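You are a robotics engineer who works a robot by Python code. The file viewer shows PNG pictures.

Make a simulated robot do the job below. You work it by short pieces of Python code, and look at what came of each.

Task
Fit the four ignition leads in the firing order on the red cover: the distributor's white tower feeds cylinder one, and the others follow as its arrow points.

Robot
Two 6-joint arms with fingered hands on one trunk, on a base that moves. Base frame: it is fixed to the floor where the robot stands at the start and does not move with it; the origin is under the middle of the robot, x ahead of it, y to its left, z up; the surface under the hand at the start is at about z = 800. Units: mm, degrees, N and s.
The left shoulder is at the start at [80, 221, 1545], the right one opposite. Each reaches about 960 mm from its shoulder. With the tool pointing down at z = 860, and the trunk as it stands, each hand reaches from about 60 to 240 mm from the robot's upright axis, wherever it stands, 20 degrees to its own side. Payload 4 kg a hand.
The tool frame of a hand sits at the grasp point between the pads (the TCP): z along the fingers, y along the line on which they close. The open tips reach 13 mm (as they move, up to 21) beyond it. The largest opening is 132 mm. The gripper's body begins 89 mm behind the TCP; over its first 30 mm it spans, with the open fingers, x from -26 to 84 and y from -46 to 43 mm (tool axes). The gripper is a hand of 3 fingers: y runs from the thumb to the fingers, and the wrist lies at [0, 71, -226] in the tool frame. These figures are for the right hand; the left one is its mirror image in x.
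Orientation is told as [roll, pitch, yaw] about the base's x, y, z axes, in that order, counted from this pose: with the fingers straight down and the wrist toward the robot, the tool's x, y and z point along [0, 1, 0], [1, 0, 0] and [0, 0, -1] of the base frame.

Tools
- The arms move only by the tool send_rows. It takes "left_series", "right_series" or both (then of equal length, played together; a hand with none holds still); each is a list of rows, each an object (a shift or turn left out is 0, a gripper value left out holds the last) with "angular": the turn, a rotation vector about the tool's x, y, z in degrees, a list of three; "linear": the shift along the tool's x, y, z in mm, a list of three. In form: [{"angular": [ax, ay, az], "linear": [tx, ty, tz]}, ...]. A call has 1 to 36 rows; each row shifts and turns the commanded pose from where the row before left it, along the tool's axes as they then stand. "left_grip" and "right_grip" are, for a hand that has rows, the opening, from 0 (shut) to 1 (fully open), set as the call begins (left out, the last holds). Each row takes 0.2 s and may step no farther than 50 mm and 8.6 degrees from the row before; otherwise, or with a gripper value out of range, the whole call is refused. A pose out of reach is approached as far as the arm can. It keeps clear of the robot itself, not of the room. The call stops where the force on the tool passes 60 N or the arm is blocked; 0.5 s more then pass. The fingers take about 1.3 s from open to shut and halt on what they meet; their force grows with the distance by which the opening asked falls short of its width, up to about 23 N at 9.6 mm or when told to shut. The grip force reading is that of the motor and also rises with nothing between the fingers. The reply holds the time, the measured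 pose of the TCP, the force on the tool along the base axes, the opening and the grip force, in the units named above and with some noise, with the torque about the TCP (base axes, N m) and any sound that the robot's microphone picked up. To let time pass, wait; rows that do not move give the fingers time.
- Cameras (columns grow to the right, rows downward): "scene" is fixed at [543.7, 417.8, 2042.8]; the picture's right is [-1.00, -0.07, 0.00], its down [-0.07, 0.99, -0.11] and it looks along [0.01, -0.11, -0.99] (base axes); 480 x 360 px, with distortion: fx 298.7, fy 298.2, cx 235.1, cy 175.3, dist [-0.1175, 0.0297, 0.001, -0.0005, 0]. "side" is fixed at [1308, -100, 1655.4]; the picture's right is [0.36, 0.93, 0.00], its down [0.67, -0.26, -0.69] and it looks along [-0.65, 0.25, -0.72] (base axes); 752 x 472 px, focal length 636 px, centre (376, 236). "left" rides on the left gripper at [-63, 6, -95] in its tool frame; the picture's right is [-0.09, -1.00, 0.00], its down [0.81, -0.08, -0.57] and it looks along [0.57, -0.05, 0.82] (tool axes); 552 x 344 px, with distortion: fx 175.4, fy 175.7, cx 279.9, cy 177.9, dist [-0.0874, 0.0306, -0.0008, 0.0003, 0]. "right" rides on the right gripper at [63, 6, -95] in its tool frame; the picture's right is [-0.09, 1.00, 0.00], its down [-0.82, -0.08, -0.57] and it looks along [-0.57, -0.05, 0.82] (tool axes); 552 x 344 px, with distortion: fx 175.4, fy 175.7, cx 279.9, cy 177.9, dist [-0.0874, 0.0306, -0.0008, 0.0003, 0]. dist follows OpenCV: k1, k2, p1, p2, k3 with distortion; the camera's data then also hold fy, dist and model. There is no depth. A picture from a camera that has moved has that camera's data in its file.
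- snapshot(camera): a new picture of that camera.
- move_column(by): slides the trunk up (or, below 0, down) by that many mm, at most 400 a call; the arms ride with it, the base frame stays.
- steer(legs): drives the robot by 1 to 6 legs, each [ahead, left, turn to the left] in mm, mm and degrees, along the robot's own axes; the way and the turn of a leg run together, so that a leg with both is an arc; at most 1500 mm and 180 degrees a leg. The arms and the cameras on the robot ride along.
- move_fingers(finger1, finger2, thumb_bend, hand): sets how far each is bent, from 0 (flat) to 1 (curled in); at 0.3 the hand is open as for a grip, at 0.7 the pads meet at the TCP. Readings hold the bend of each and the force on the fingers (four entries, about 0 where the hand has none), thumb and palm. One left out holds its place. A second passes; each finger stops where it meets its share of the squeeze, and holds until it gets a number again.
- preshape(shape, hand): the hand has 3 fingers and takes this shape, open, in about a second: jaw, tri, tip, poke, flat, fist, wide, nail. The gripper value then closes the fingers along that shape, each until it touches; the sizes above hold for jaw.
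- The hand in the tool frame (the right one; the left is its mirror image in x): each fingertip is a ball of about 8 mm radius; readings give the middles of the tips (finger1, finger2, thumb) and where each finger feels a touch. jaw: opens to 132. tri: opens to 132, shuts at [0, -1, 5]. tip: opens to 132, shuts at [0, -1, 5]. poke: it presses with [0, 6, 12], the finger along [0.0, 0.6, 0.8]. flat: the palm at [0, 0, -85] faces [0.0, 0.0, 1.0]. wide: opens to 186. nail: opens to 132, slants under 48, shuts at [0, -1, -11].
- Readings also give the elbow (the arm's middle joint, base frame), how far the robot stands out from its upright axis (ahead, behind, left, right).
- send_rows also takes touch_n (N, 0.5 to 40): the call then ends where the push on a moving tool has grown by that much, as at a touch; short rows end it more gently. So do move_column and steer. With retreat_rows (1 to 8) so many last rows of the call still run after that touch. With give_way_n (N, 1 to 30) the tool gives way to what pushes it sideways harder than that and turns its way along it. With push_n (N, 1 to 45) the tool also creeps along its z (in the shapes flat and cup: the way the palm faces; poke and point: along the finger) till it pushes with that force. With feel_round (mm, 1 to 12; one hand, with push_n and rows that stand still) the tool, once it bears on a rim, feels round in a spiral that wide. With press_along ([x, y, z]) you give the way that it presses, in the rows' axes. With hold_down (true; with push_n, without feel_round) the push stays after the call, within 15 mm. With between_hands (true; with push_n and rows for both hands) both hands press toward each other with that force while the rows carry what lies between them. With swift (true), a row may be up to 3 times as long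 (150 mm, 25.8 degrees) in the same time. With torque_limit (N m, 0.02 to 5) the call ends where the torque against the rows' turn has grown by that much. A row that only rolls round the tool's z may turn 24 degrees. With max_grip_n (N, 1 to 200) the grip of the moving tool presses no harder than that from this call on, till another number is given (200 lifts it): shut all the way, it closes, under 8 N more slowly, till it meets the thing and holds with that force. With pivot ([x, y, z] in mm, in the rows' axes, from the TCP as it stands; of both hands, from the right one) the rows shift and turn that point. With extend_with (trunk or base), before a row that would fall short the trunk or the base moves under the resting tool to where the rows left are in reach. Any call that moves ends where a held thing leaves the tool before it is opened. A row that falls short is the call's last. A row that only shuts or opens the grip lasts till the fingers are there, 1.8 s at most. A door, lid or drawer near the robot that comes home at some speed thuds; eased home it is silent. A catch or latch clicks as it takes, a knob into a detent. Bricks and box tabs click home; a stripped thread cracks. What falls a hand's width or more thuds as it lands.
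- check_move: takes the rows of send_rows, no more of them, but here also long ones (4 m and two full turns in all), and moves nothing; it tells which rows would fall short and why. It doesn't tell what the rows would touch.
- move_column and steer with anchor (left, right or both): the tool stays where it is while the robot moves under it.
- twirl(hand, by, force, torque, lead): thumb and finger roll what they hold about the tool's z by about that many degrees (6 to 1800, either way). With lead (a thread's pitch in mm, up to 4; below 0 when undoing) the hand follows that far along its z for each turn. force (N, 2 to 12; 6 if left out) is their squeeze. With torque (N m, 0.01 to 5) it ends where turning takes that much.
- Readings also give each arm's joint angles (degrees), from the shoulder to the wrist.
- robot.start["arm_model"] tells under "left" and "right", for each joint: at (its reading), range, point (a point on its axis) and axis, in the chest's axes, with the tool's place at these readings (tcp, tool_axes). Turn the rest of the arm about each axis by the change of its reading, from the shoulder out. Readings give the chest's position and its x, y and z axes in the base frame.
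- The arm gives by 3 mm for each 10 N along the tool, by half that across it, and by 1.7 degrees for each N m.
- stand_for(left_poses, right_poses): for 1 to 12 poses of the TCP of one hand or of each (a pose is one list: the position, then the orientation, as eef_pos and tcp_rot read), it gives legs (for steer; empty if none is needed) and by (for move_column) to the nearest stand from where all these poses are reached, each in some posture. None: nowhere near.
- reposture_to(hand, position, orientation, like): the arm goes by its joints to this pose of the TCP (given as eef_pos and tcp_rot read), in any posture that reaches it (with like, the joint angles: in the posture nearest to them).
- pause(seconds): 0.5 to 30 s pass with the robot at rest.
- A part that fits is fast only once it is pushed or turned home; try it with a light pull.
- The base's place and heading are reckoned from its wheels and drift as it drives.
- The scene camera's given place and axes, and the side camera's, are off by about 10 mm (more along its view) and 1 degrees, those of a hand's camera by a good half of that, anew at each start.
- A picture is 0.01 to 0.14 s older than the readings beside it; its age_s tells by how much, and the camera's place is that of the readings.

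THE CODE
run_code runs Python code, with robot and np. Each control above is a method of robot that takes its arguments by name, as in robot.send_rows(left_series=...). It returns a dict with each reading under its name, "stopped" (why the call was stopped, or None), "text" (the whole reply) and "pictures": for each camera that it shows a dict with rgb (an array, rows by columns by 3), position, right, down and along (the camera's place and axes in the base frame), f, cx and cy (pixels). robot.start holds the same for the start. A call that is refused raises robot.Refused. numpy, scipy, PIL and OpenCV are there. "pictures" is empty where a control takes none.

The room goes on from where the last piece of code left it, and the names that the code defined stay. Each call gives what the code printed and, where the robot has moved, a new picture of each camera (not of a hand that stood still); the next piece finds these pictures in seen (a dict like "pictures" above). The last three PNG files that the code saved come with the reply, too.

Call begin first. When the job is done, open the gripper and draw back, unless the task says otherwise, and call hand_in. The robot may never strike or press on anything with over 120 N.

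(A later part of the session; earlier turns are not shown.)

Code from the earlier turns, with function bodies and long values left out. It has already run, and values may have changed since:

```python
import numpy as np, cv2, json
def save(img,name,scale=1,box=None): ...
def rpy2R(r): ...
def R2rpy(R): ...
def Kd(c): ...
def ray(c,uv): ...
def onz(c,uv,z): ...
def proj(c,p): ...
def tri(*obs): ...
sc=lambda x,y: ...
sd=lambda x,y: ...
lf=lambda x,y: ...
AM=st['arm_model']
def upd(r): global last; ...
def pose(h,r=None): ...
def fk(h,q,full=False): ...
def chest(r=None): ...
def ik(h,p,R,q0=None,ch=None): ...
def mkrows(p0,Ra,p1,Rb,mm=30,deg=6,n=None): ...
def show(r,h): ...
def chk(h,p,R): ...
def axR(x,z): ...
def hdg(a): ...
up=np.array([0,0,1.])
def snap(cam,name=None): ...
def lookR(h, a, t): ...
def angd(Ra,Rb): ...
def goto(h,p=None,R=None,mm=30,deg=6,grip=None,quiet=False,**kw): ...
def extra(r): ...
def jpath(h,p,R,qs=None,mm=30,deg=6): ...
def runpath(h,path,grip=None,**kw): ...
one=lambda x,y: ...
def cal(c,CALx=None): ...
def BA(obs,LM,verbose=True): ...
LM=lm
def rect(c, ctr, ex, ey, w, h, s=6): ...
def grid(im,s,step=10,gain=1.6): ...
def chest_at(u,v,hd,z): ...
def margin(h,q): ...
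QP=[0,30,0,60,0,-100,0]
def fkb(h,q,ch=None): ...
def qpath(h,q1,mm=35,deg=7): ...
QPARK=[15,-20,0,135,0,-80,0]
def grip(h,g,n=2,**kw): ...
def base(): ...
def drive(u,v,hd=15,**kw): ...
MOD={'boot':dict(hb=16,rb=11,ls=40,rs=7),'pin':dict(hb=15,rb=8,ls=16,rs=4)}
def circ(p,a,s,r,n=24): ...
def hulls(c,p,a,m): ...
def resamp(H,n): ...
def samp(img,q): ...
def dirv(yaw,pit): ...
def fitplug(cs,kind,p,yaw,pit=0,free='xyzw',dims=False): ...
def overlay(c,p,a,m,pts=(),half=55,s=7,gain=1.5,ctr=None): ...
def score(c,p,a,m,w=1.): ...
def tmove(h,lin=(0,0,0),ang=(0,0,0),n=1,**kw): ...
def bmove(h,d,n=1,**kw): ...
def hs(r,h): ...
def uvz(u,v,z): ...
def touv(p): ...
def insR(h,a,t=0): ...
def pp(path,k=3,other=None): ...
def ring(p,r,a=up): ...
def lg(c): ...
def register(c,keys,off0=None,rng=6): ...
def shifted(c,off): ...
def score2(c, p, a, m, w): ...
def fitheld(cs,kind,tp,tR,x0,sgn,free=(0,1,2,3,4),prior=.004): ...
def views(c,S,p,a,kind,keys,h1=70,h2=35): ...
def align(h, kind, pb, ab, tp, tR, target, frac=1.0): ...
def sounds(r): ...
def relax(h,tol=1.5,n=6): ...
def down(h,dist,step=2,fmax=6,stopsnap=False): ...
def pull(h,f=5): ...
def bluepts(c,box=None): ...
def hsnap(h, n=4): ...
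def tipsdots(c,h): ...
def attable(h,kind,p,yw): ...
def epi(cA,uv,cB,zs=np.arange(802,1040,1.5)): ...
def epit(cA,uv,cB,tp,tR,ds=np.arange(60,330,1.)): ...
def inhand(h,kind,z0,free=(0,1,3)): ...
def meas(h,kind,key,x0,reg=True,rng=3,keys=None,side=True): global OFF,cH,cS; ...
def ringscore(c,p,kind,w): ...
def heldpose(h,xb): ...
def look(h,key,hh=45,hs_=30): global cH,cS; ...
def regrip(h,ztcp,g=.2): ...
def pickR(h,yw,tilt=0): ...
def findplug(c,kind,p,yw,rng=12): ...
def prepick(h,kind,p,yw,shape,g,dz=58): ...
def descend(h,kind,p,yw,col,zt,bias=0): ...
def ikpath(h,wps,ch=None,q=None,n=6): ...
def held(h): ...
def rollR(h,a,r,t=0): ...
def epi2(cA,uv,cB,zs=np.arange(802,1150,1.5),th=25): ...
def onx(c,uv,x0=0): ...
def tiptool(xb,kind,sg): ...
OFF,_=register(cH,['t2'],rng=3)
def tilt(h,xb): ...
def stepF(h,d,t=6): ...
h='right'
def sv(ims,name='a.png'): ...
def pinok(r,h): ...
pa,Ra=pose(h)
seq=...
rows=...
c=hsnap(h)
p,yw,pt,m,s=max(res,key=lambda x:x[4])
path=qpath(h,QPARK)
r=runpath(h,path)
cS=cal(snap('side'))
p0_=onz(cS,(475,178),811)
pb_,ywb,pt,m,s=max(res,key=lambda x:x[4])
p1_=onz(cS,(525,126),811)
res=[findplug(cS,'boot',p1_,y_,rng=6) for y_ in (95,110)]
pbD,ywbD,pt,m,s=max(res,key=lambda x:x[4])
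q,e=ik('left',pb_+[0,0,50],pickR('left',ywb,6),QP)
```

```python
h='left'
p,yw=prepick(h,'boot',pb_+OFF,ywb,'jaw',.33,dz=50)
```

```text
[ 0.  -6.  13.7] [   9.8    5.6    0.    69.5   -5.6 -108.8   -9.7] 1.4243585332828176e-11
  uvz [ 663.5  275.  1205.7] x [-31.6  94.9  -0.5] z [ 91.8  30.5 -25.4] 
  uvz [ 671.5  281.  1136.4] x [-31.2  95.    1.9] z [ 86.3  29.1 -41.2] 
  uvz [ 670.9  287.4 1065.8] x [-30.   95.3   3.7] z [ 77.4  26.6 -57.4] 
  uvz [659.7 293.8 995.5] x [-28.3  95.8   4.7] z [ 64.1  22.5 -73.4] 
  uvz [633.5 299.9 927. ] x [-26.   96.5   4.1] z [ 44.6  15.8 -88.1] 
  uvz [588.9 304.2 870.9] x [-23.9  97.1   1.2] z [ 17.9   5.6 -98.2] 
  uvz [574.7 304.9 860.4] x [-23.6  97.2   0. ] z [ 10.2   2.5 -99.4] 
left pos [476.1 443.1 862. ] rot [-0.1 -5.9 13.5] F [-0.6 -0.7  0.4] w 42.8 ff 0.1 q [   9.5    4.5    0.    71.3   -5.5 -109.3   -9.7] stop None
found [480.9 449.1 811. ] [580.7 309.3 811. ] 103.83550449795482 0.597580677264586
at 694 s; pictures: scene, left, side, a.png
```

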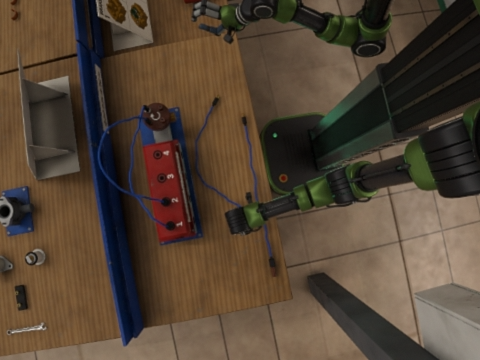

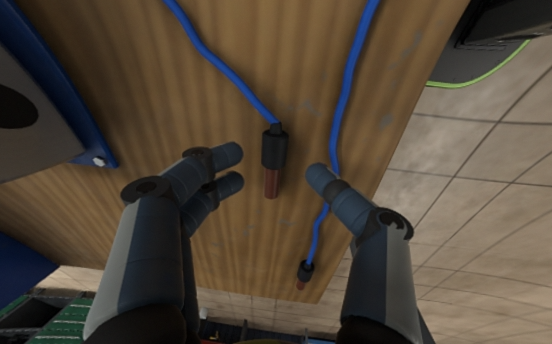

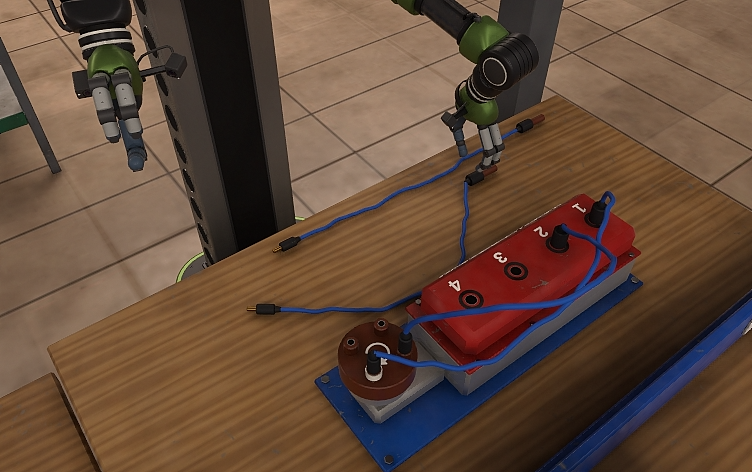

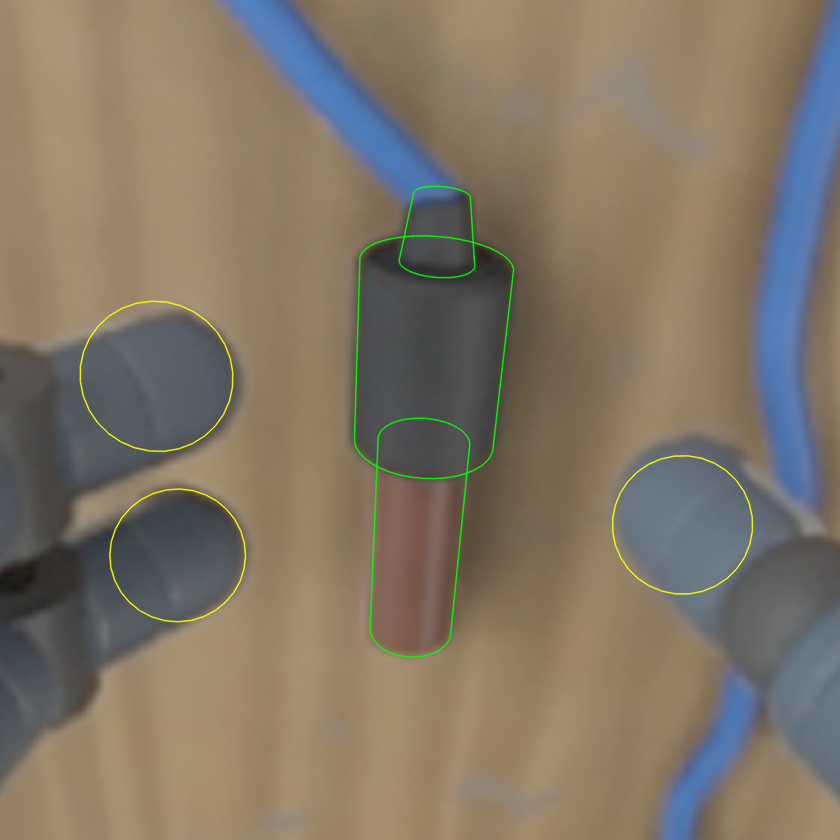

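```python
p4,yw4=descend(h,'boot',p,yw,0,814.5)
```

```text
left pos [482.1 448.7 834.9] rot [-0.2 -0.2 13.8] F [-0.6 -0.6 -0.6] w 42.8 ff 0.1 q [   9.7   12.6    0.    54.9   -6.1 -106.8   -9. ] stop None
[481.9 448.4 811. ] 103.97686760788098 0.5763999465193081
left pos [481.5 447.2 823.3] rot [ 0.   0.5 14.3] F [-0.2  0.4  0. ] w 42.8 ff 0.1 q [   9.5   14.3    0.    50.2   -5.8 -104.5   -8. ] stop None
left pos [480.8 448.9 815.1] rot [ 0.2  0.3 13.9] F [ 0.7  1.2 -0.1] w 43.1 ff 0.1 q [   9.4   15.4    0.    46.9   -6.  -101.9   -7.9] stop stopped in row 8 (left hand): the force on the tool changed by as much as was asked; the commanded pose now lies on the row's line, as far along as the tool got
 w 43.1 ff [0.0, 0.0, 0.1, 0.0, 0.1, 0.1] tips [[-12.1, 28.4, 5.3], [11.7, 29.3, 5.6], [-0.3, -31.7, 4.4]] None
plug [481.5 448.1 811. ] 103.82625263602966 in tool [-0.7 -0.4  3.3] [100.    0.1   0.4] tcp [481.8 448.8 814.3]
at 700 s; pictures: scene, left, side, a.png
```

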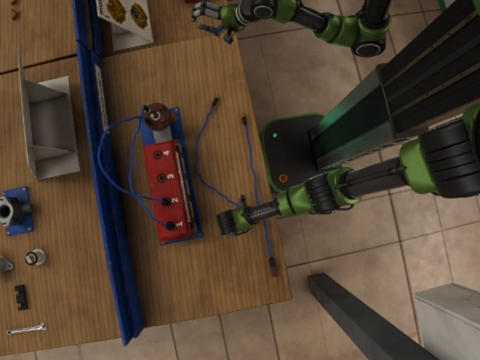

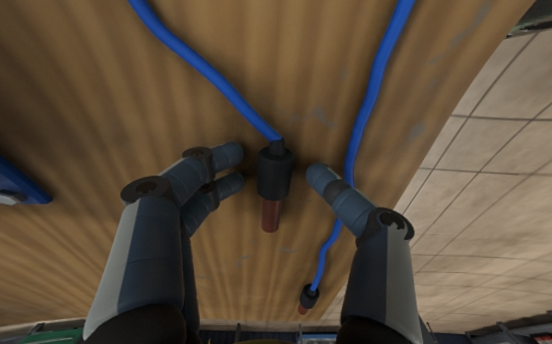

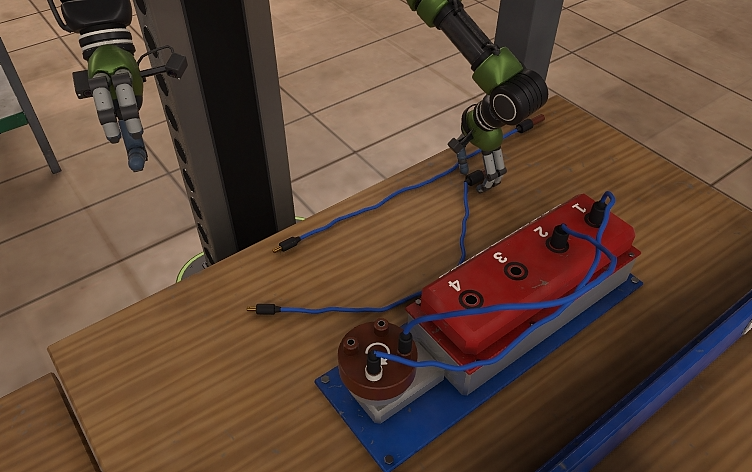

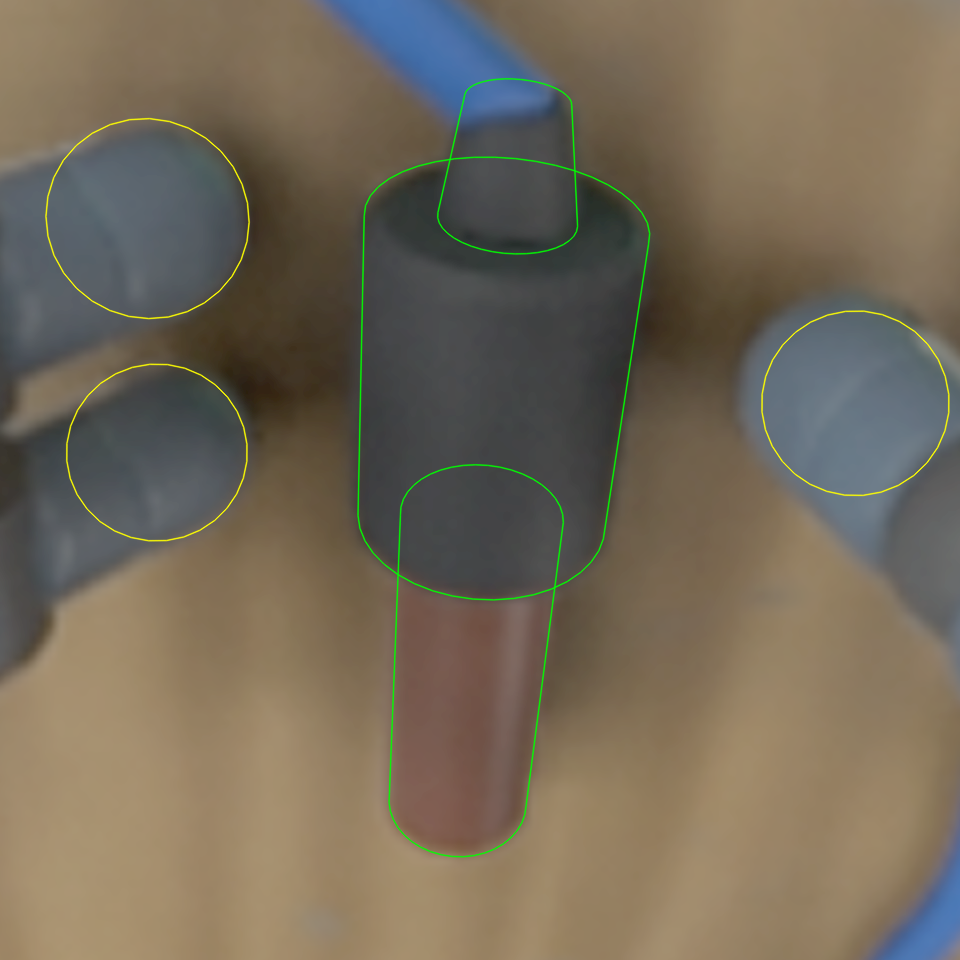

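```python
r=tmove(h,[-.6,0,-.7])
r=grip(h,0,6,max_grip_n=8);hs(r,h)
r=grip(h,0,3,max_grip_n=200);show(r,h);hs(r,h)
if held(h):
    r=bmove(h,[0,0,12],n=3);show(r,h);hs(r,h)
WL=[pose(h),(uvz(585,305,880),rollR(h,14,0,66)),(uvz(595,290,970),rollR(h,12,0,35)),(uvz(610,190,1160),rollR(h,0,0,10)),(uvz(620,50,1300),rollR(h,-15,0,0)),(uvz(625,-90,1375),rollR(h,-25,0,-5)),(uvz(630,-160,1440),rollR(h,-28,0,-5))]
print(R2rpy(WL[1][1]))
ikpath(h,WL)
for bv in (28,100):
    ch=chest_at(148,bv,13.5,1450)
    for hd in (-10,-25):
        q,e=ik(h,uvz(825,-87,1560),rollR(h,hd,0,-10),[-20,20,0,100,0,-20,0],ch);print('L',bv,hd,q,e,margin(h,q))
for bv in (-60,28,100,200):
    ch=chest_at(170,bv,13.5,1440)
    for hd in (-15,0,15):
        for sd in ([0,10,0,70,60,30,30],[0,10,0,70,90,-30,0]):
            q,e=ik('right',LM['t4']+[0,0,15],insR('right',hd,0),sd,ch)
            if e<1:print('R',bv,hd,q,round(margin('right',q)))
```

```text
w 19.0 ff [3.8, 3.6, 0.1, 0.1, 7.2, 0.0] tips [[-11.4, 19.8, 5.5], [12.3, 19.6, 5.1], [0.2, -16.1, 4.5]] [[-12.5, 13.7, 4.9], [11.2, 13.1, 4.6], [-0.6, -8.7, 4.8]]
left pos [481.6 447.4 815.9] rot [ 0.2  0.3 13.9] F [ 0.4 -0.2  0.5] w 19.4 ff 22.8 q [   9.3   15.3    0.    47.    -5.9 -102.    -7.8] stop None
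 w 19.4 ff [10.9, 10.4, 0.0, 0.0, 21.4, 0.1] tips [[-11.8, 18.9, 5.0], [11.7, 19.0, 5.3], [0.0, -14.3, 3.6]] [[-11.8, 13.7, 3.8], [11.0, 14.5, 4.1], [0.2, -8.2, 2.9]]
left pos [482.2 446.5 828. ] rot [ 0.2  0.2 13.9] F [-0.4 -0.3 -0.2] w 19.4 ff 23.6 q [   9.3   13.5    0.    52.1   -6.  -105.2   -8.1] stop None
 w 19.4 ff [11.2, 10.5, 0.1, 0.0, 21.8, 0.0] tips [[-11.8, 18.9, 5.0], [11.7, 19.0, 5.3], [0.0, -14.3, 3.6]] [[-11.8, 14.3, 3.9], [11.3, 14.3, 3.6], [-0.2, -8.2, 2.9]]
[  0. -24.  14.]
[585. 305. 880.] [ 11.3  -5.6   0.   86.   -2.9 -96.3 -10.6] margin 10 err 0.0 dq 7
[595. 290. 970.] [ 13.9 -23.    0.  107.8   4.2 -70.5 -16.2] margin 22 err 0.0 dq 5
[ 610.  190. 1160.] [ -0.  -32.    0.  131.9   9.8 -61.1 -15. ] margin 15 err 0.0 dq 5
[ 620.   50. 1300.] [-22.4 -20.8   0.  142.8   4.9 -72.3  -5.3] margin 4 err 0.0 dq 4
[ 625.  -90. 1375.] [-39.6  -2.4   0.  137.7  -1.  -80.3   0.9] margin 4 err 0.0 dq 4
[ 630. -160. 1440.] [-45.9  12.7   0.  133.4  -3.6 -91.2   2.6] margin 10 err 0.0 dq 3
L 28 -10 [ -30.5   54.7    0.   112.    -6.2 -107.     1.8] 3.229375020187632e-13 8.019111671714981
L 28 -25 [ -22.6   55.     0.   111.    14.4 -106.6   -3.8] 4.660002797933479e-13 8.373882658671121
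L 100 -10 [ -37.7   57.2    0.   103.3  -12.4 -101.2    4.9] 1.340174600663939e-10 13.781260427161115
L 100 -25 [ -30.4   57.     0.   104.     7.2 -101.3   -2.5] 2.2791323799120815e-13 13.684124707048554
R -60 -15 [-33.8   7.7   0.   68.4  60.1  26.   32.7] 54
R -60 -15 [-33.8   7.7   0.   68.4  60.1  26.   32.7] 54
R -60 0 [-26.3   2.    0.   75.3  -0.7  12.4  90.8] 61
R -60 15 [-17.    0.3   0.   77.3 -65.2  27.2 152.6] 19
R -60 15 [-17.    0.3   0.   77.3 114.8 -27.2 -27.5] 49
R 28 -15 [-22.3   1.2   0.   76.3  41.8  16.3  49.4] 62
R 28 -15 [-22.3   1.2   0.   76.3  41.8  16.3  49.4] 62
R 28 0 [-13.1  -2.3   0.   80.2 -49.1  17.9 137.7] 34
R 28 0 [-13.1  -2.3   0.   80.2 131.  -17.8 -42.4] 33
R 28 15 [ -3.   -1.8   0.   79.6 -75.4  40.  161.2] 11
R 28 15 [ -3.1  -1.8   0.   79.6 104.6 -40.  -18.8] 59
R 100 -15 [-11.3  -1.8   0.   79.6  -1.2  12.   91.1] 64
R 100 0 [ -1.2  -3.4   0.   81.4 -66.6  27.8 153.9] 18
R 100 0 [ -1.2  -3.5   0.   81.4 113.5 -27.7 -26.2] 51
R 100 15 [  8.6  -0.9   0.   78.7 -80.2  51.1 164.5] 8
R 100 15 [  8.5  -1.    0.   78.7  99.8 -51.1 -15.5] 64
R 200 -15 [  5.1  -2.2   0.   80.1 -55.4  20.3 143.6] 28
R 200 -15 [  5.1  -2.2   0.   80.1 124.7 -20.3 -36.5] 39
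R 200 0 [ 15.1  -1.1   0.   78.9 -76.9  43.  162.2] 10
R 200 0 [ 15.   -1.2   0.   79.  103.1 -42.9 -17.8] 61
R 200 15 [ 23.3   3.9   0.   73.2 -84.2  65.4 166. ] 6
R 200 15 [ 23.2   3.9   0.   73.2  95.8 -65.4 -14.1] 50
at 704 s; pictures: scene, left, side
```

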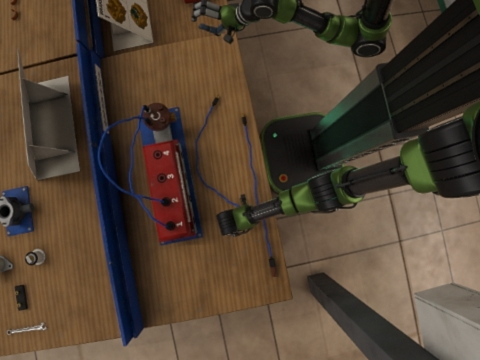

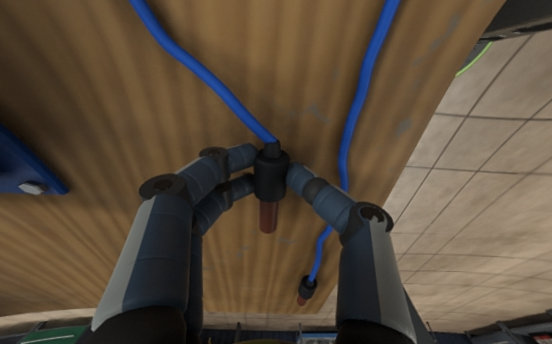

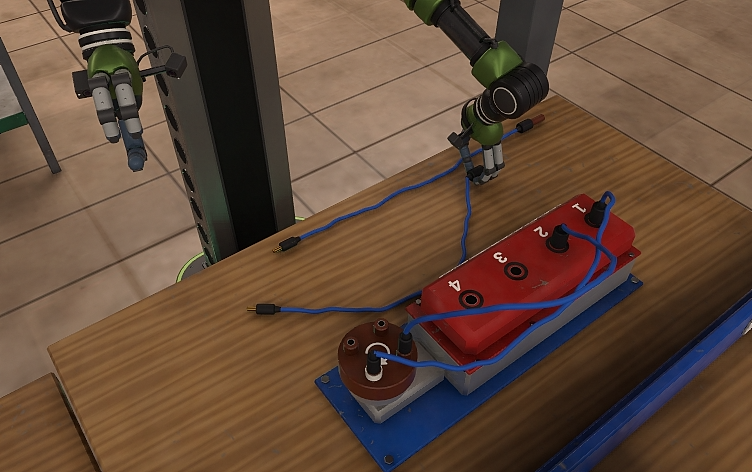

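```python
upd(robot.preshape(shape='jaw',hand='right'))
r=runpath('right',qpath('right',[28,-20,0,130,0,-80,0]),grip=.33)
for p_,R_ in WL[1:3]:
    r=goto(h,p_,R_,mm=18,deg=5);assert held(h) and not r['miss']
r=goto(h,uvz(615,200,1130),rollR(h,0,0,12),mm=22,deg=5);assert held(h) and not r['miss']
r=drive(170,100);hs(r,h)
WL=[pose(h),(uvz(690,100,1270),rollR(h,-12,0,0)),(uvz(690,-30,1350),rollR(h,-22,0,-5)),(uvz(670,-90,1385),rollR(h,-27,0,-8))]
ikpath(h,WL)
for p_,R_ in WL[1:]:
    r=goto(h,p_,R_,mm=18,deg=5);hs(r,h)
    if r['miss'] or not held(h) or np.linalg.norm(r[h+'_force'])>4:break
```

```text
right pos [ 675.2 -239.1 1158.6] rot [  0.6 -70.3 -15. ] F [-1.  -0.3  0.3] w 63.3 ff 0.1 q [ 29.  -21.    0.  130.8   0.8 -79.5  -1.1] stop None
left pos [485.9 448.1 878.8] rot [  0.  -24.3  13.8] F [-0.4  0.6  0.3] w 19.5 ff 22.6 q [ 11.8  -6.4   0.   86.9  -3.1 -95.8 -11.2] stop None
left pos [497.6 434.6 970.4] rot [  0.  -55.   12.1] F [0.7 0.1 0.5] w 19.5 ff 23.1 q [ 14.5 -23.8   0.  108.7   4.3 -70.4 -16.6] stop None
left pos [ 541.7  350.9 1130.3] rot [  0.2 -78.2   0.4] F [ 0.  -0.2 -0.7] w 18.3 ff 23.2 q [  2.3 -31.6   0.  128.   10.9 -59.7 -17.8] stop None
base [137.5 141.5  13.4] uv 169 101 None ['left_touch: [[-11.7, 12.7, 4.3], [10.3, 11.8, 3.7], [0.7, -9.9, 3.6]]']
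 w 18.3 ff [9.6, 11.2, 0.1, 0.0, 21.2, 0.0] tips [[-11.7, 18.4, 4.5], [12.3, 16.8, 3.6], [-0.2, -16.1, 4.4]] [[-11.7, 12.7, 4.3], [10.3, 11.8, 3.7], [0.7, -9.9, 3.6]]
[ 690.  100. 1270.] [-24.5 -14.3   0.  132.3   0.9 -68.1  -0.8] margin 14 err 0.0 dq 6
[ 690.  -30. 1350.] [-37.9   0.6   0.  129.1  -2.  -74.8   2.1] margin 15 err 0.0 dq 3
[ 670.  -90. 1385.] [-44.2   5.9   0.  127.3  -3.2 -75.4   3. ] margin 18 err 0.0 dq 1
left pos [ 640.4  277.  1269. ] rot [ 136.8  -90.  -148.7] F [ 0.4  0.2 -1.4] w 18.5 ff 22.9 q [-24.8 -15.    0.  132.9   0.4 -67.8  -0.5] stop None
 w 18.5 ff [10.0, 11.4, 0.1, 0.0, 22.0, 0.1] tips [[-11.7, 18.4, 4.5], [12.4, 17.8, 3.6], [0.8, -14.7, 3.7]] [[-12.7, 12.8, 3.5], [10.7, 12.1, 4.0], [0.2, -9.7, 3.9]]
left pos [ 673.8  148.8 1349.1] rot [-178.   -85.4  155.9] F [-0.4  0.4 -0.8] w 18.5 ff 23.0 q [-38.7   0.3   0.  130.   -2.7 -75.6   2.7] stop None
 w 18.5 ff [9.9, 11.3, 0.0, 0.1, 21.9, 0.0] tips [[-11.7, 18.4, 4.5], [12.4, 17.8, 3.6], [0.8, -14.7, 3.7]] [[-12.5, 12.6, 3.9], [11.3, 11.8, 4.6], [-0.2, -9.8, 3.9]]
left pos [ 672.6   87.3 1387.1] rot [179.6 -81.7 153.7] F [-0.1 -0.2  0.1] w 18.5 ff 23.2 q [-45.    5.5   0.  128.   -4.3 -75.1   3.5] stop None
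 w 18.5 ff [9.9, 11.4, 0.0, 0.1, 21.9, 0.0] tips [[-11.7, 18.4, 4.5], [12.4, 17.8, 3.6], [0.8, -14.7, 3.7]] [[-11.8, 12.8, 4.8], [11.2, 12.4, 4.2], [0.0, -10.3, 4.2]]
at 723 s; pictures: scene, right, left, side
```

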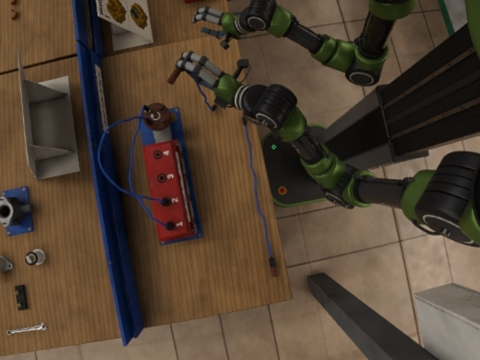

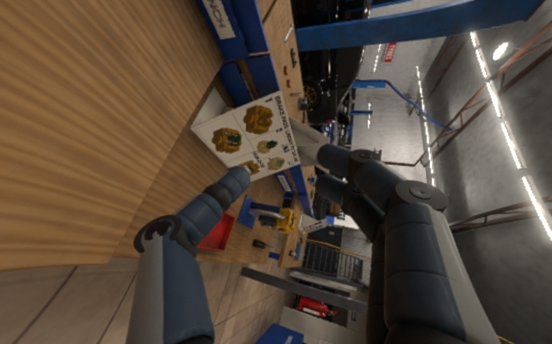

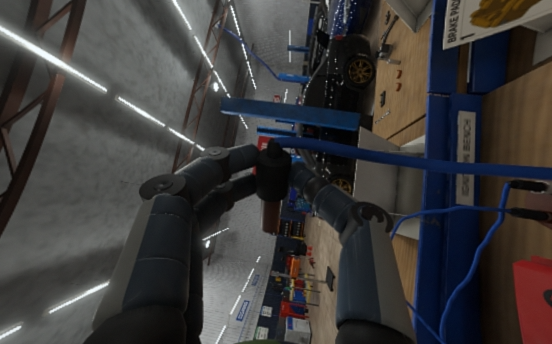

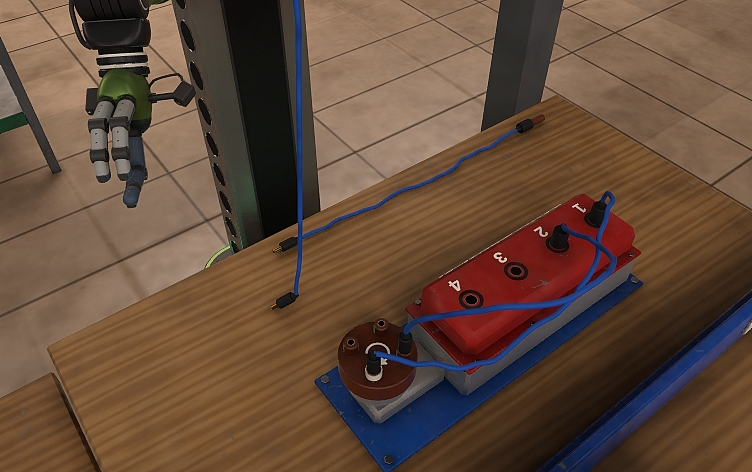

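```python
r=goto(h,uvz(665,-120,1420),rollR(h,-27,0,-10),mm=6,deg=3)
r=goto(h,uvz(690,-110,1580),rollR(h,-25,0,-18),mm=12,deg=3);hs(r,h)
upd(robot.pause(seconds=2))
ims=[]
for i in range(4):
    c=snap('side');ims.append(cv2.resize(c['rgb'][100:300,230:380],None,fx=3,fy=3,interpolation=cv2.INTER_CUBIC))
sv(ims)
```

```text
left pos [ 672.    55.9 1419.9] rot [179.9 -80.1 152.9] F [-0.7  0.5 -0.9] w 19.1 ff 23.1 q [-48.9  10.6   0.  127.1  -7.3 -77.9   5.7] stop None
left pos [ 696.2   72.4 1579.4] rot [179.3 -72.2 155.3] F [-0.5  0.5  0.1] w 19.1 ff 22.7 q [-46.1  28.4   0.  130.1  -6.9 -90.6   2.5] stop None
 w 19.1 ff [10.2, 11.8, 0.0, 0.0, 22.7, 0.0] tips [[-12.2, 18.8, 5.2], [12.4, 17.8, 3.6], [-0.3, -15.0, 2.9]] [[-12.4, 13.6, 3.3], [11.3, 13.0, 4.1], [0.7, -8.8, 4.0]]
at 732 s; pictures: scene, left, side, a.png
```

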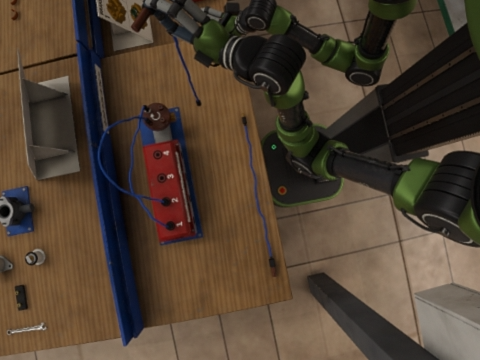

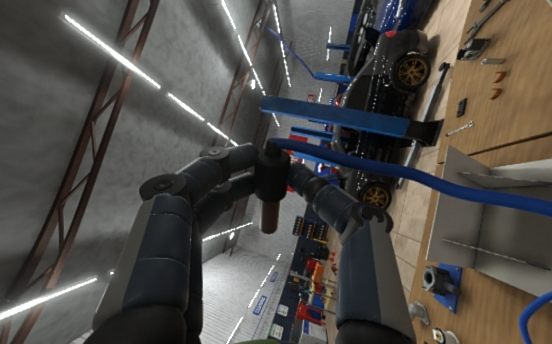

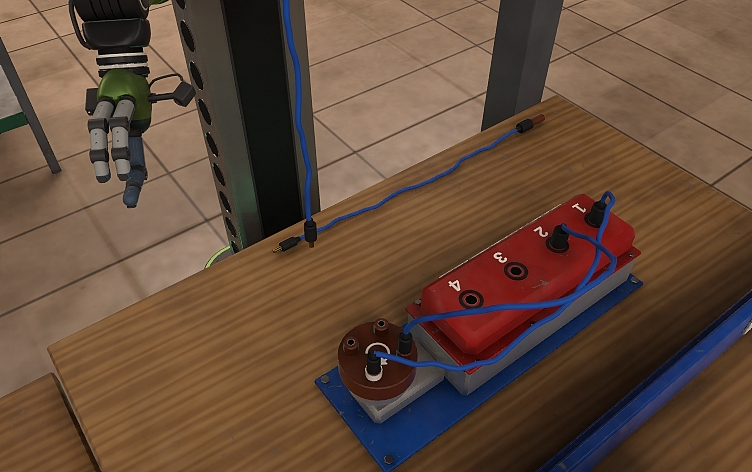

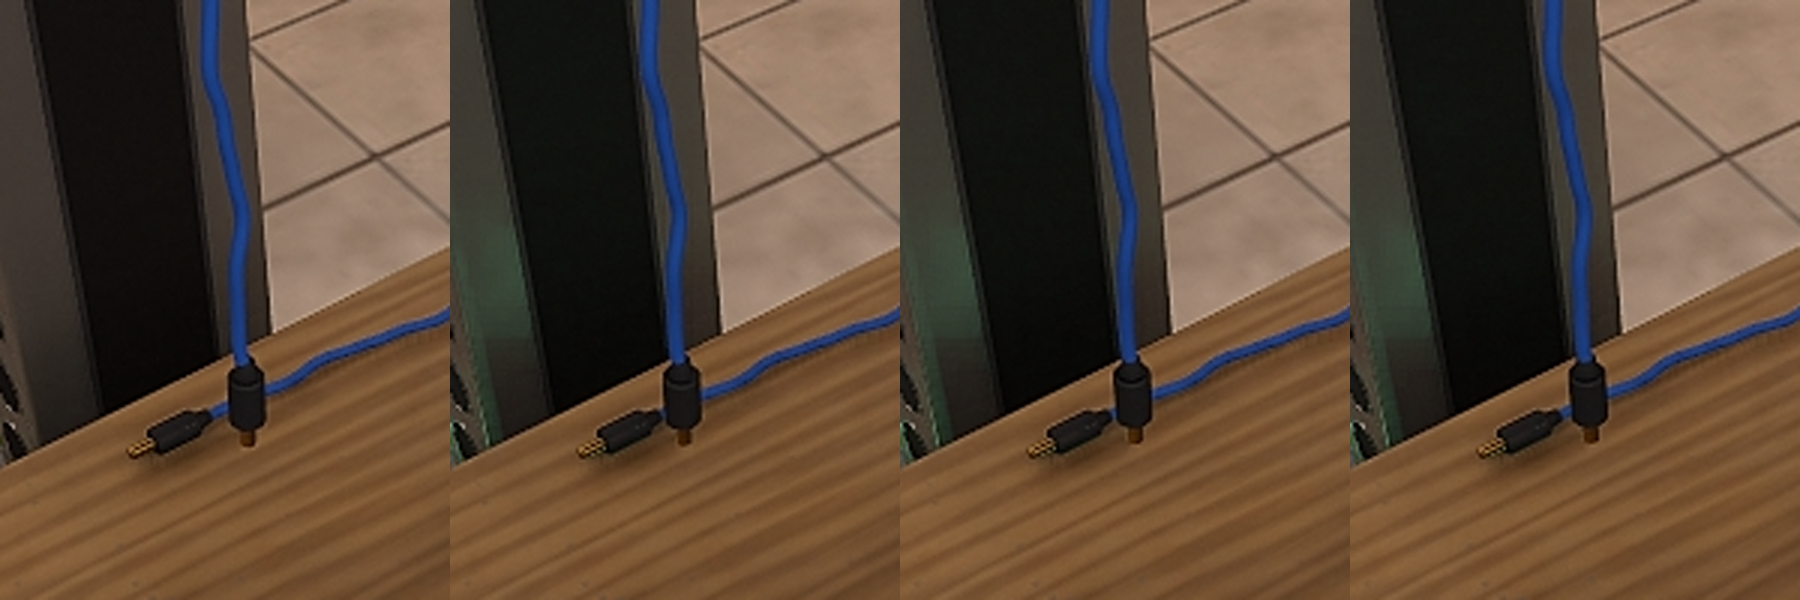

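```python
cS=cal(snap('side'))
tp,tR=pose('left');ex=tp+tR@[-27,1,4];print('cable exit',touv(ex))
for z in (960,980,1000):print(touv(onz(cS,(311,232),z)))
ch=chest_at(169,101,13.4,1440)
ikpath('left',[pose('left'),(uvz(790,-90,1625),rollR('left',-22,0,-28)),(uvz(845,-93,1560),rollR('left',-22,0,-28))])
ikpath('left',[pose('left'),(uvz(790,-90,1625),rollR('left',-22,0,-28)),(uvz(845,-93,1560),rollR('left',-22,0,-28))],ch=ch)
```

```text
cable exit [ 676.3 -133.1 1581.5]
[ 640.4 -105.   960. ]
[ 657.6 -114.4  980. ]
[ 674.9 -123.8 1000. ]
[ 790.  -90. 1625.] [-35.5  34.7   0.  116.6  -0.1 -73.4   0.2] margin 20 err 0.0 dq 3
[ 845.  -93. 1560.] [-31.9  32.    0.  105.8   4.  -59.9  -2.6] margin 32 err 0.0 dq 2
[ 790.  -90. 1625.] [-36.3  54.7   0.  112.7  -0.8 -89.6   0.3] margin 9 err 0.0 dq 24
[ 845.  -93. 1560.] [-32.6  48.7   0.  106.3   2.8 -77.2  -1.1] margin 27 err 0.0 dq 2
at 732 s; pictures: none, as the robot has not moved
```

```python
r=goto('left',uvz(785,-97,1592),rollR('left',-22,0,-26),mm=8,deg=2);assert not r['miss']
r=upd(robot.move_column(by=float(1440-chest()[0][2]),anchor='left'));show(r,'left');hs(r,'left');print(chest()[0],touv(pose('right')[0]))
Rg=insR('right',5,0)
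path,q,e=jpath('right',uvz(690,-102,1018),Rg,qs=[5,-10,0,100,100,-40,-10],mm=25,deg=6);print(q,e,margin('right',q));pp(path,2)
```

```text
left pos [ 782.   109.3 1593.5] rot [-179.6  -63.9  158. ] F [-0.9  0.4 -1.8] w 19.1 ff 23.2 q [-37.5  31.4   0.  117.8  -2.4 -73.    1.4] stop None
left pos [ 781.8  108.9 1593.2] rot [-179.6  -64.1  157.9] F [ 0.5 -0.5 -0.5] w 19.1 ff 23.2 q [-37.6  51.4   0.  114.8  -2.3 -90.    0.7] stop None
 w 19.1 ff [10.9, 11.0, 0.0, 0.0, 22.5, 0.0] tips [[-11.8, 18.0, 4.3], [12.4, 17.8, 3.6], [-0.3, -15.4, 4.2]] [[-12.3, 12.9, 3.8], [11.0, 13.2, 4.1], [0.0, -8.7, 3.9]]
[ 141.2  141.3 1441. ] [ 613.4 -333.7 1013.9]
[  0.8 -24.9   0.  110.   97.4 -32.7  -8.9] 3.9506416363119505e-13 36.99885784030684
  uvz [ 613.4 -333.7 1013.9] x [24.9 96.8  0.4] z [ 91.1 -23.3 -33.9] 
  uvz [ 639.8 -293.6 1011. ] x [15.  97.9 14.1] z [ 95.  -10.3 -29.6] 
  uvz [ 662.  -250.4 1012.5] x [ 4.9 95.5 29.3] z [ 97.2   2.2 -23.4] 
  uvz [ 678.7 -207.3 1018.5] x [-4.4 89.1 45.3] z [ 98.   12.7 -15.5] 
  uvz [ 689.2 -169.4 1027.3] x [-11.4  78.7  60.6] z [97.8 19.7 -7.2] 
  uvz [ 694.5 -139.4 1036.3] x [-15.5  64.9  74.5] z [97.4 22.8  0.4] 
  uvz [ 696.1 -119.1 1042.2] x [-16.   48.9  85.7] z [97.4 22.1  5.6] 
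  uvz [ 695.4 -107.5 1042. ] x [-13.2  31.9  93.9] z [98.  18.7  7.4] 
  uvz [ 693.2 -102.7 1033.4] x [-7.3 14.6 98.7] z [98.9 13.6  5.3] 
  uvz [ 690. -102. 1018.] x [ -0.  -0. 100.] z [99.6  8.7 -0. ] 
  uvz [ 690. -102. 1018.] x [ -0.  -0. 100.] z [99.6  8.7 -0. ]
at 738 s; pictures: scene, right, left, side
```

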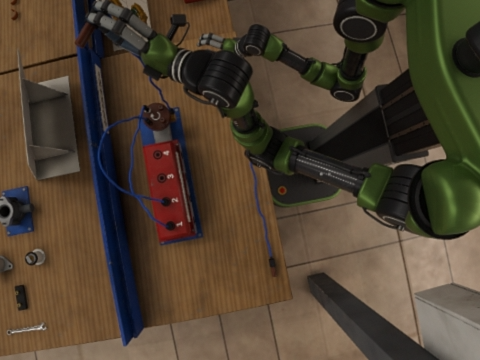

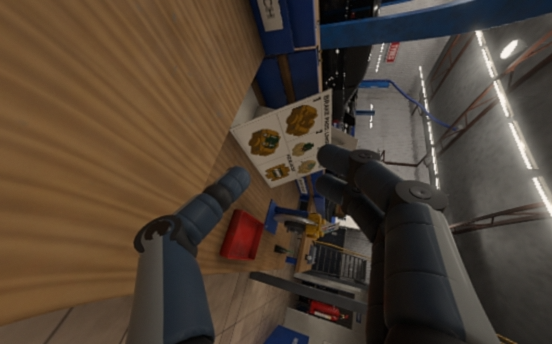

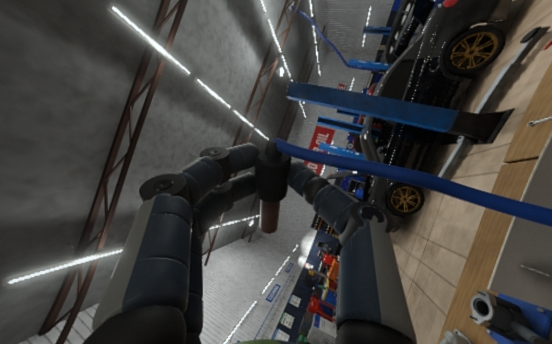

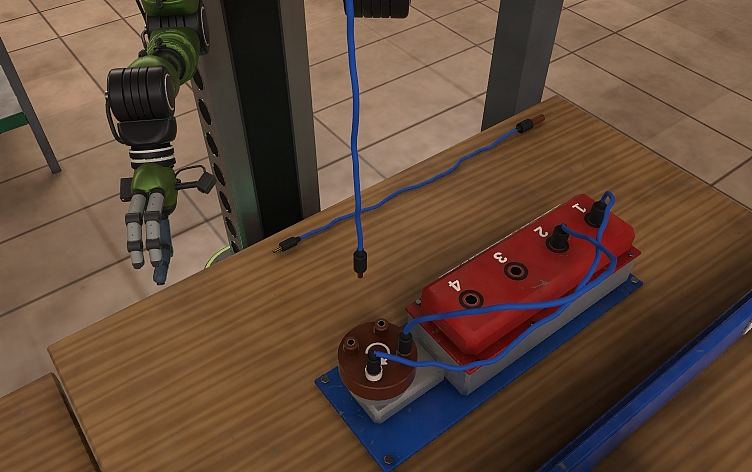

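```python
h='right'
path,q,e=jpath(h,uvz(703,-102,1018),Rg,qs=[5,-10,0,100,100,-40,-10],mm=25,deg=6)
r=runpath(h,path,grip=.3);assert not r['miss']
cH=hsnap(h,3);cS=cal(snap('side'))
OFF,sc_=register(cH,['t3','t4','c4'],rng=9);print(OFF,sc_)
tp,tR=cH['tcp']
pg=onz(cS,(360,261),1017)+OFF;x0=np.r_[tR.T@(pg-tp),0,0];print(x0)
sv([overlay(cH,pg,-up,MOD['pin'],pts=[ring(LM[k]+OFF,r_) for k in('t3','t4') for r_ in(4.6,10)],half=70,s=6,gain=1.9),overlay(shifted(cS,OFF),pg,-up,MOD['pin'],half=35,s=12,gain=1.9)])
```

```text
right pos [ 705.1   83.9 1016.8] rot [ 90.    0.  -85.1] F [ 0.4 -0.4 -0.3] w 38.6 ff 0.0 q [  0.9 -23.5   0.  109.1  97.1 -32.7  -8.5] stop None
[-7.2 -3.4  0. ] -0.09529691934585571
[ 1.1 -3.2 63.5  0.   0. ]
at 743 s; pictures: scene, right, side, a.png
```

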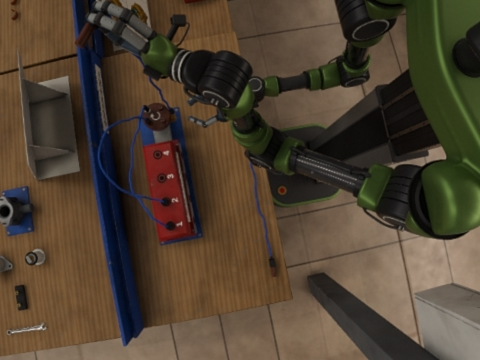

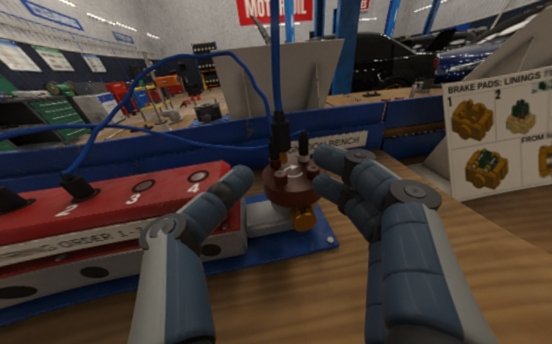

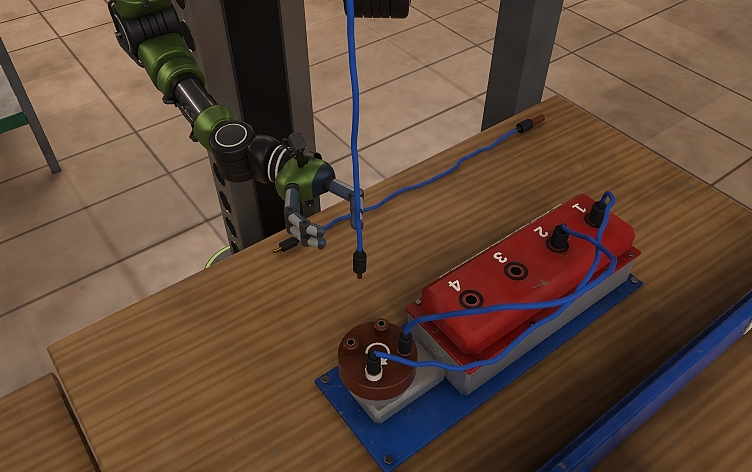

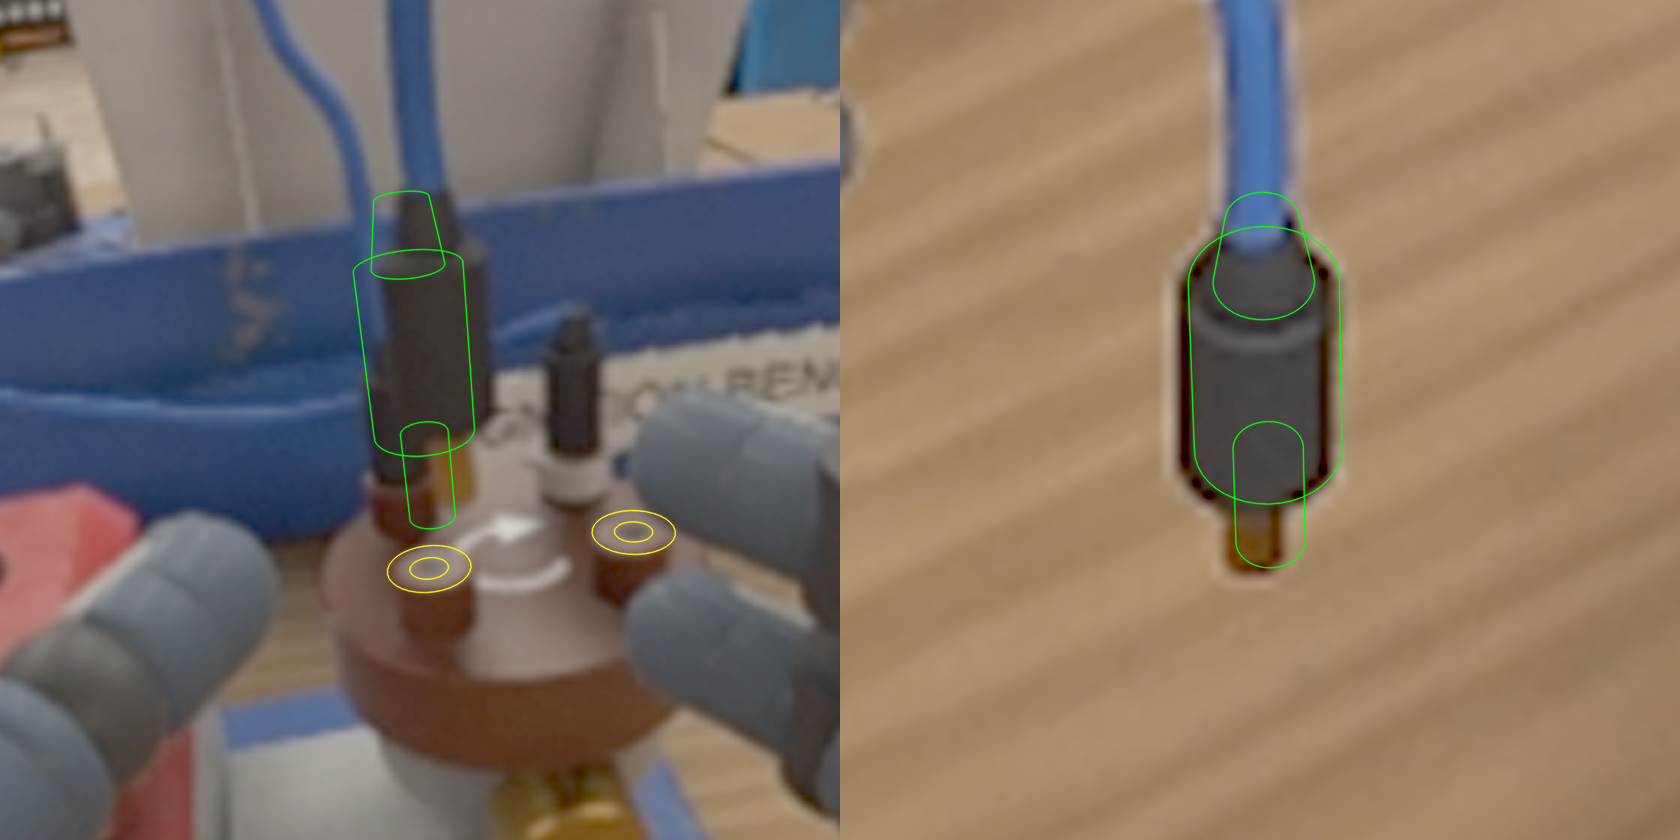

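```python
for ks in (['c4'],['c3'],['c3','c4']):print(ks,register(cH,ks,off0=[2.5,-2,0],rng=9))
OFF,sc_=register(cH,['c4'],off0=[2.5,-2,0],rng=9)
for k in ('t1','t2'):
    pk=LM[k]+OFF+[0,0,14.2];res=fitheld([cH],'pin',pk,np.array([[0,0,1.],[1,0,0],[0,1,0]]).T,[0,0,0,0,0],-1,free=(1,2),prior=.001);print(k,res[2])
pg=onz(cS,(359.5,262),1017)+OFF;x0=np.r_[tR.T@(pg-tp),0,0]
pb,ab,xb=fitheld([cH,shifted(cS,OFF)],'pin',tp,tR,x0,-1,prior=.0005);print(xb,ab)
sv([overlay(cH,pb,ab,MOD['pin'],pts=[ring(LM[k]+OFF,r_) for k in('t3','t4') for r_ in(4.6,10)],half=60,s=7,gain=1.9),overlay(shifted(cS,OFF),pb,ab,MOD['pin'],half=35,s=12,gain=1.9)])
```

```text
['c4'] (array([-4.4, -6.4,  0. ]), np.float64(0.18096649646759033))
['c3'] (array([-3.7, -8.8,  0. ]), np.float64(0.17677637934684753))
['c3', 'c4'] (array([-3.6, -7.3,  0. ]), np.float64(0.14812785387039185))
t1 [ 0.  -3.8  2.8  0.   0. ]
t2 [ 0.  -5.1 -1.1  0.   0. ]
[ 1.6  0.8 66.8  0.6 -2.1] [-0. -0. -1.]
at 743 s; pictures: a.png
```

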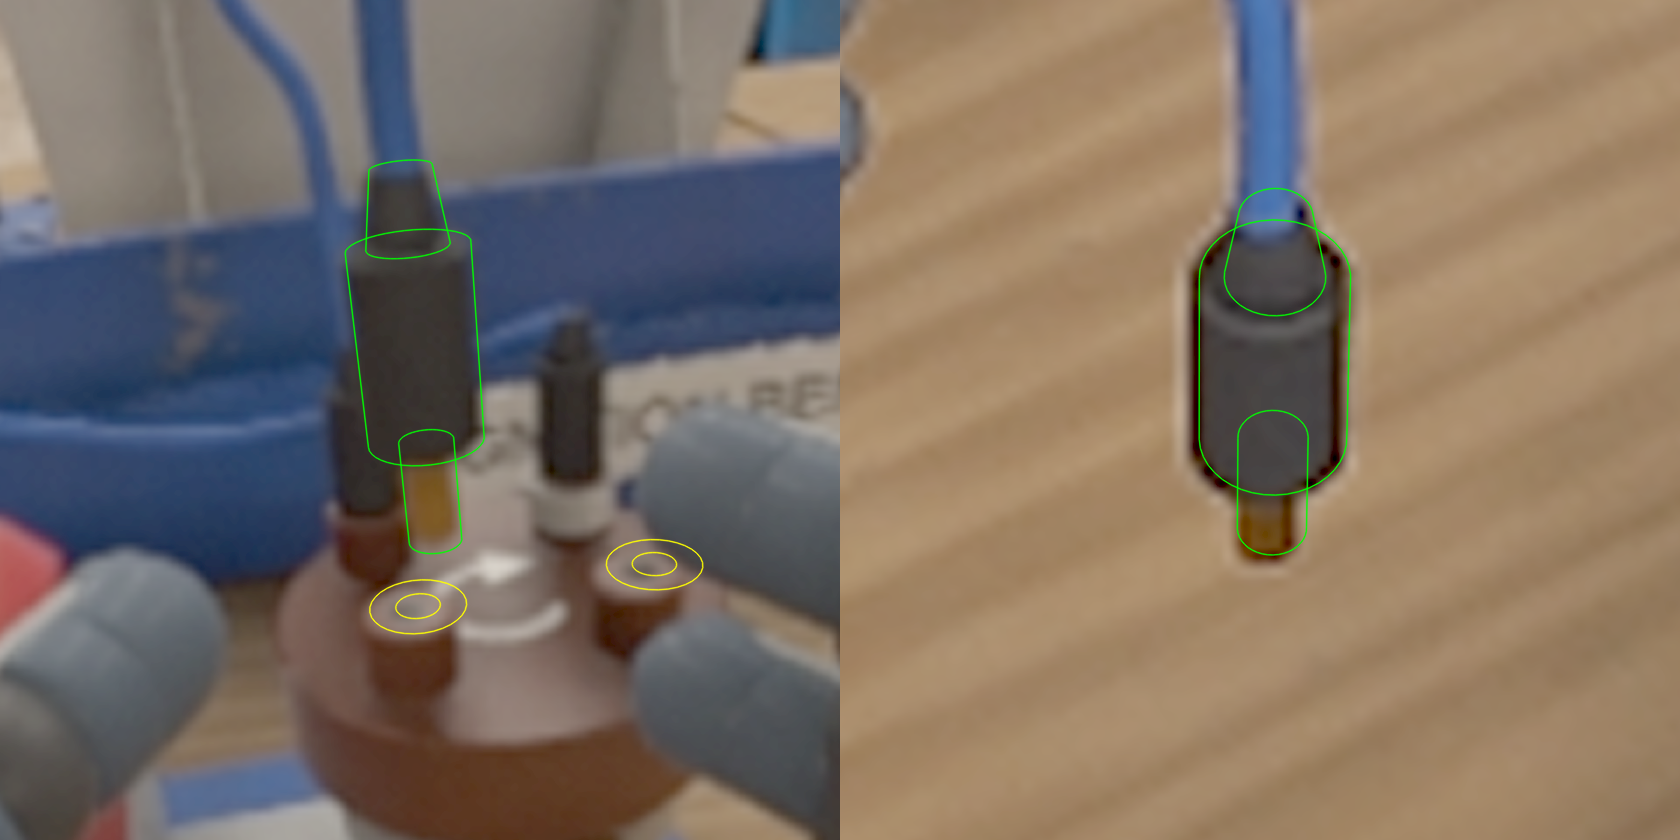

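```python
OFF=np.array([-8,-5.5,0.])
r=tmove(h,[1.3,.8,54],n=6,touch_n=3);show(r,h)
def hang(h,x0,free=(0,1,2,3,4)):
    global cH,cS
    cH=hsnap(h,2);cS=cal(snap('side'));tp,tR=cH['tcp'];sg=1 if h=='left' else -1
    x1=fitheld([cH],'pin',tp,tR,x0,sg,free=(0,1,2),prior=.0005)[2]
    pb,ab,xb=fitheld([cH,shifted(cS,OFF)],'pin',tp,tR,x0,sg,free=free,prior=.0005);print('hand only',x1,'both',xb,'axis',ab*100)
    Ss=shifted(cS,OFF)
    sv([overlay(cH,pb,ab,MOD['pin'],pts=tipsdots(cH,h),half=60,s=7,gain=1.9),overlay(Ss,pb,ab,MOD['pin'],pts=tipsdots(Ss,h),half=35,s=12,gain=1.9)])
    return xb
xb=hang(h,[0,0,12,0,0])
```

```text
right pos [ 759.8   88.8 1018.4] rot [ 90.    0.  -85.1] F [-0.3  0.1  0.8] w 38.6 ff 0.1 q [  2.3 -15.6   0.  103.5  93.3 -33.9  -4.1] stop None
hand only [-1.1  2.  17.3  0.   0. ] both [ 3.2  2.  10.7  3.   0.2] axis [  0.8  -5.2 -99.9]
Traceback (most recent call last):
  File "code130", line 12, in <module>
    xb=hang(h,[0,0,12,0,0])
  File "code130", line 10, in hang
    sv([overlay(cH,pb,ab,MOD['pin'],pts=tipsdots(cH,h),half=60,s=7,gain=1.9),overlay(Ss,pb,ab,MOD['pin'],pts=tipsdots(Ss,h),half=35,s=12,gain=1.9)])
                                                                                                             ~~~~~~~~^^^^^^
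  File "code36", line 21, in tipsdots
    tp,tR=c['tcp'];out=[]
          ~^^^^^^^
KeyError: 'tcp'
at 746 s; pictures: scene, right, side
```

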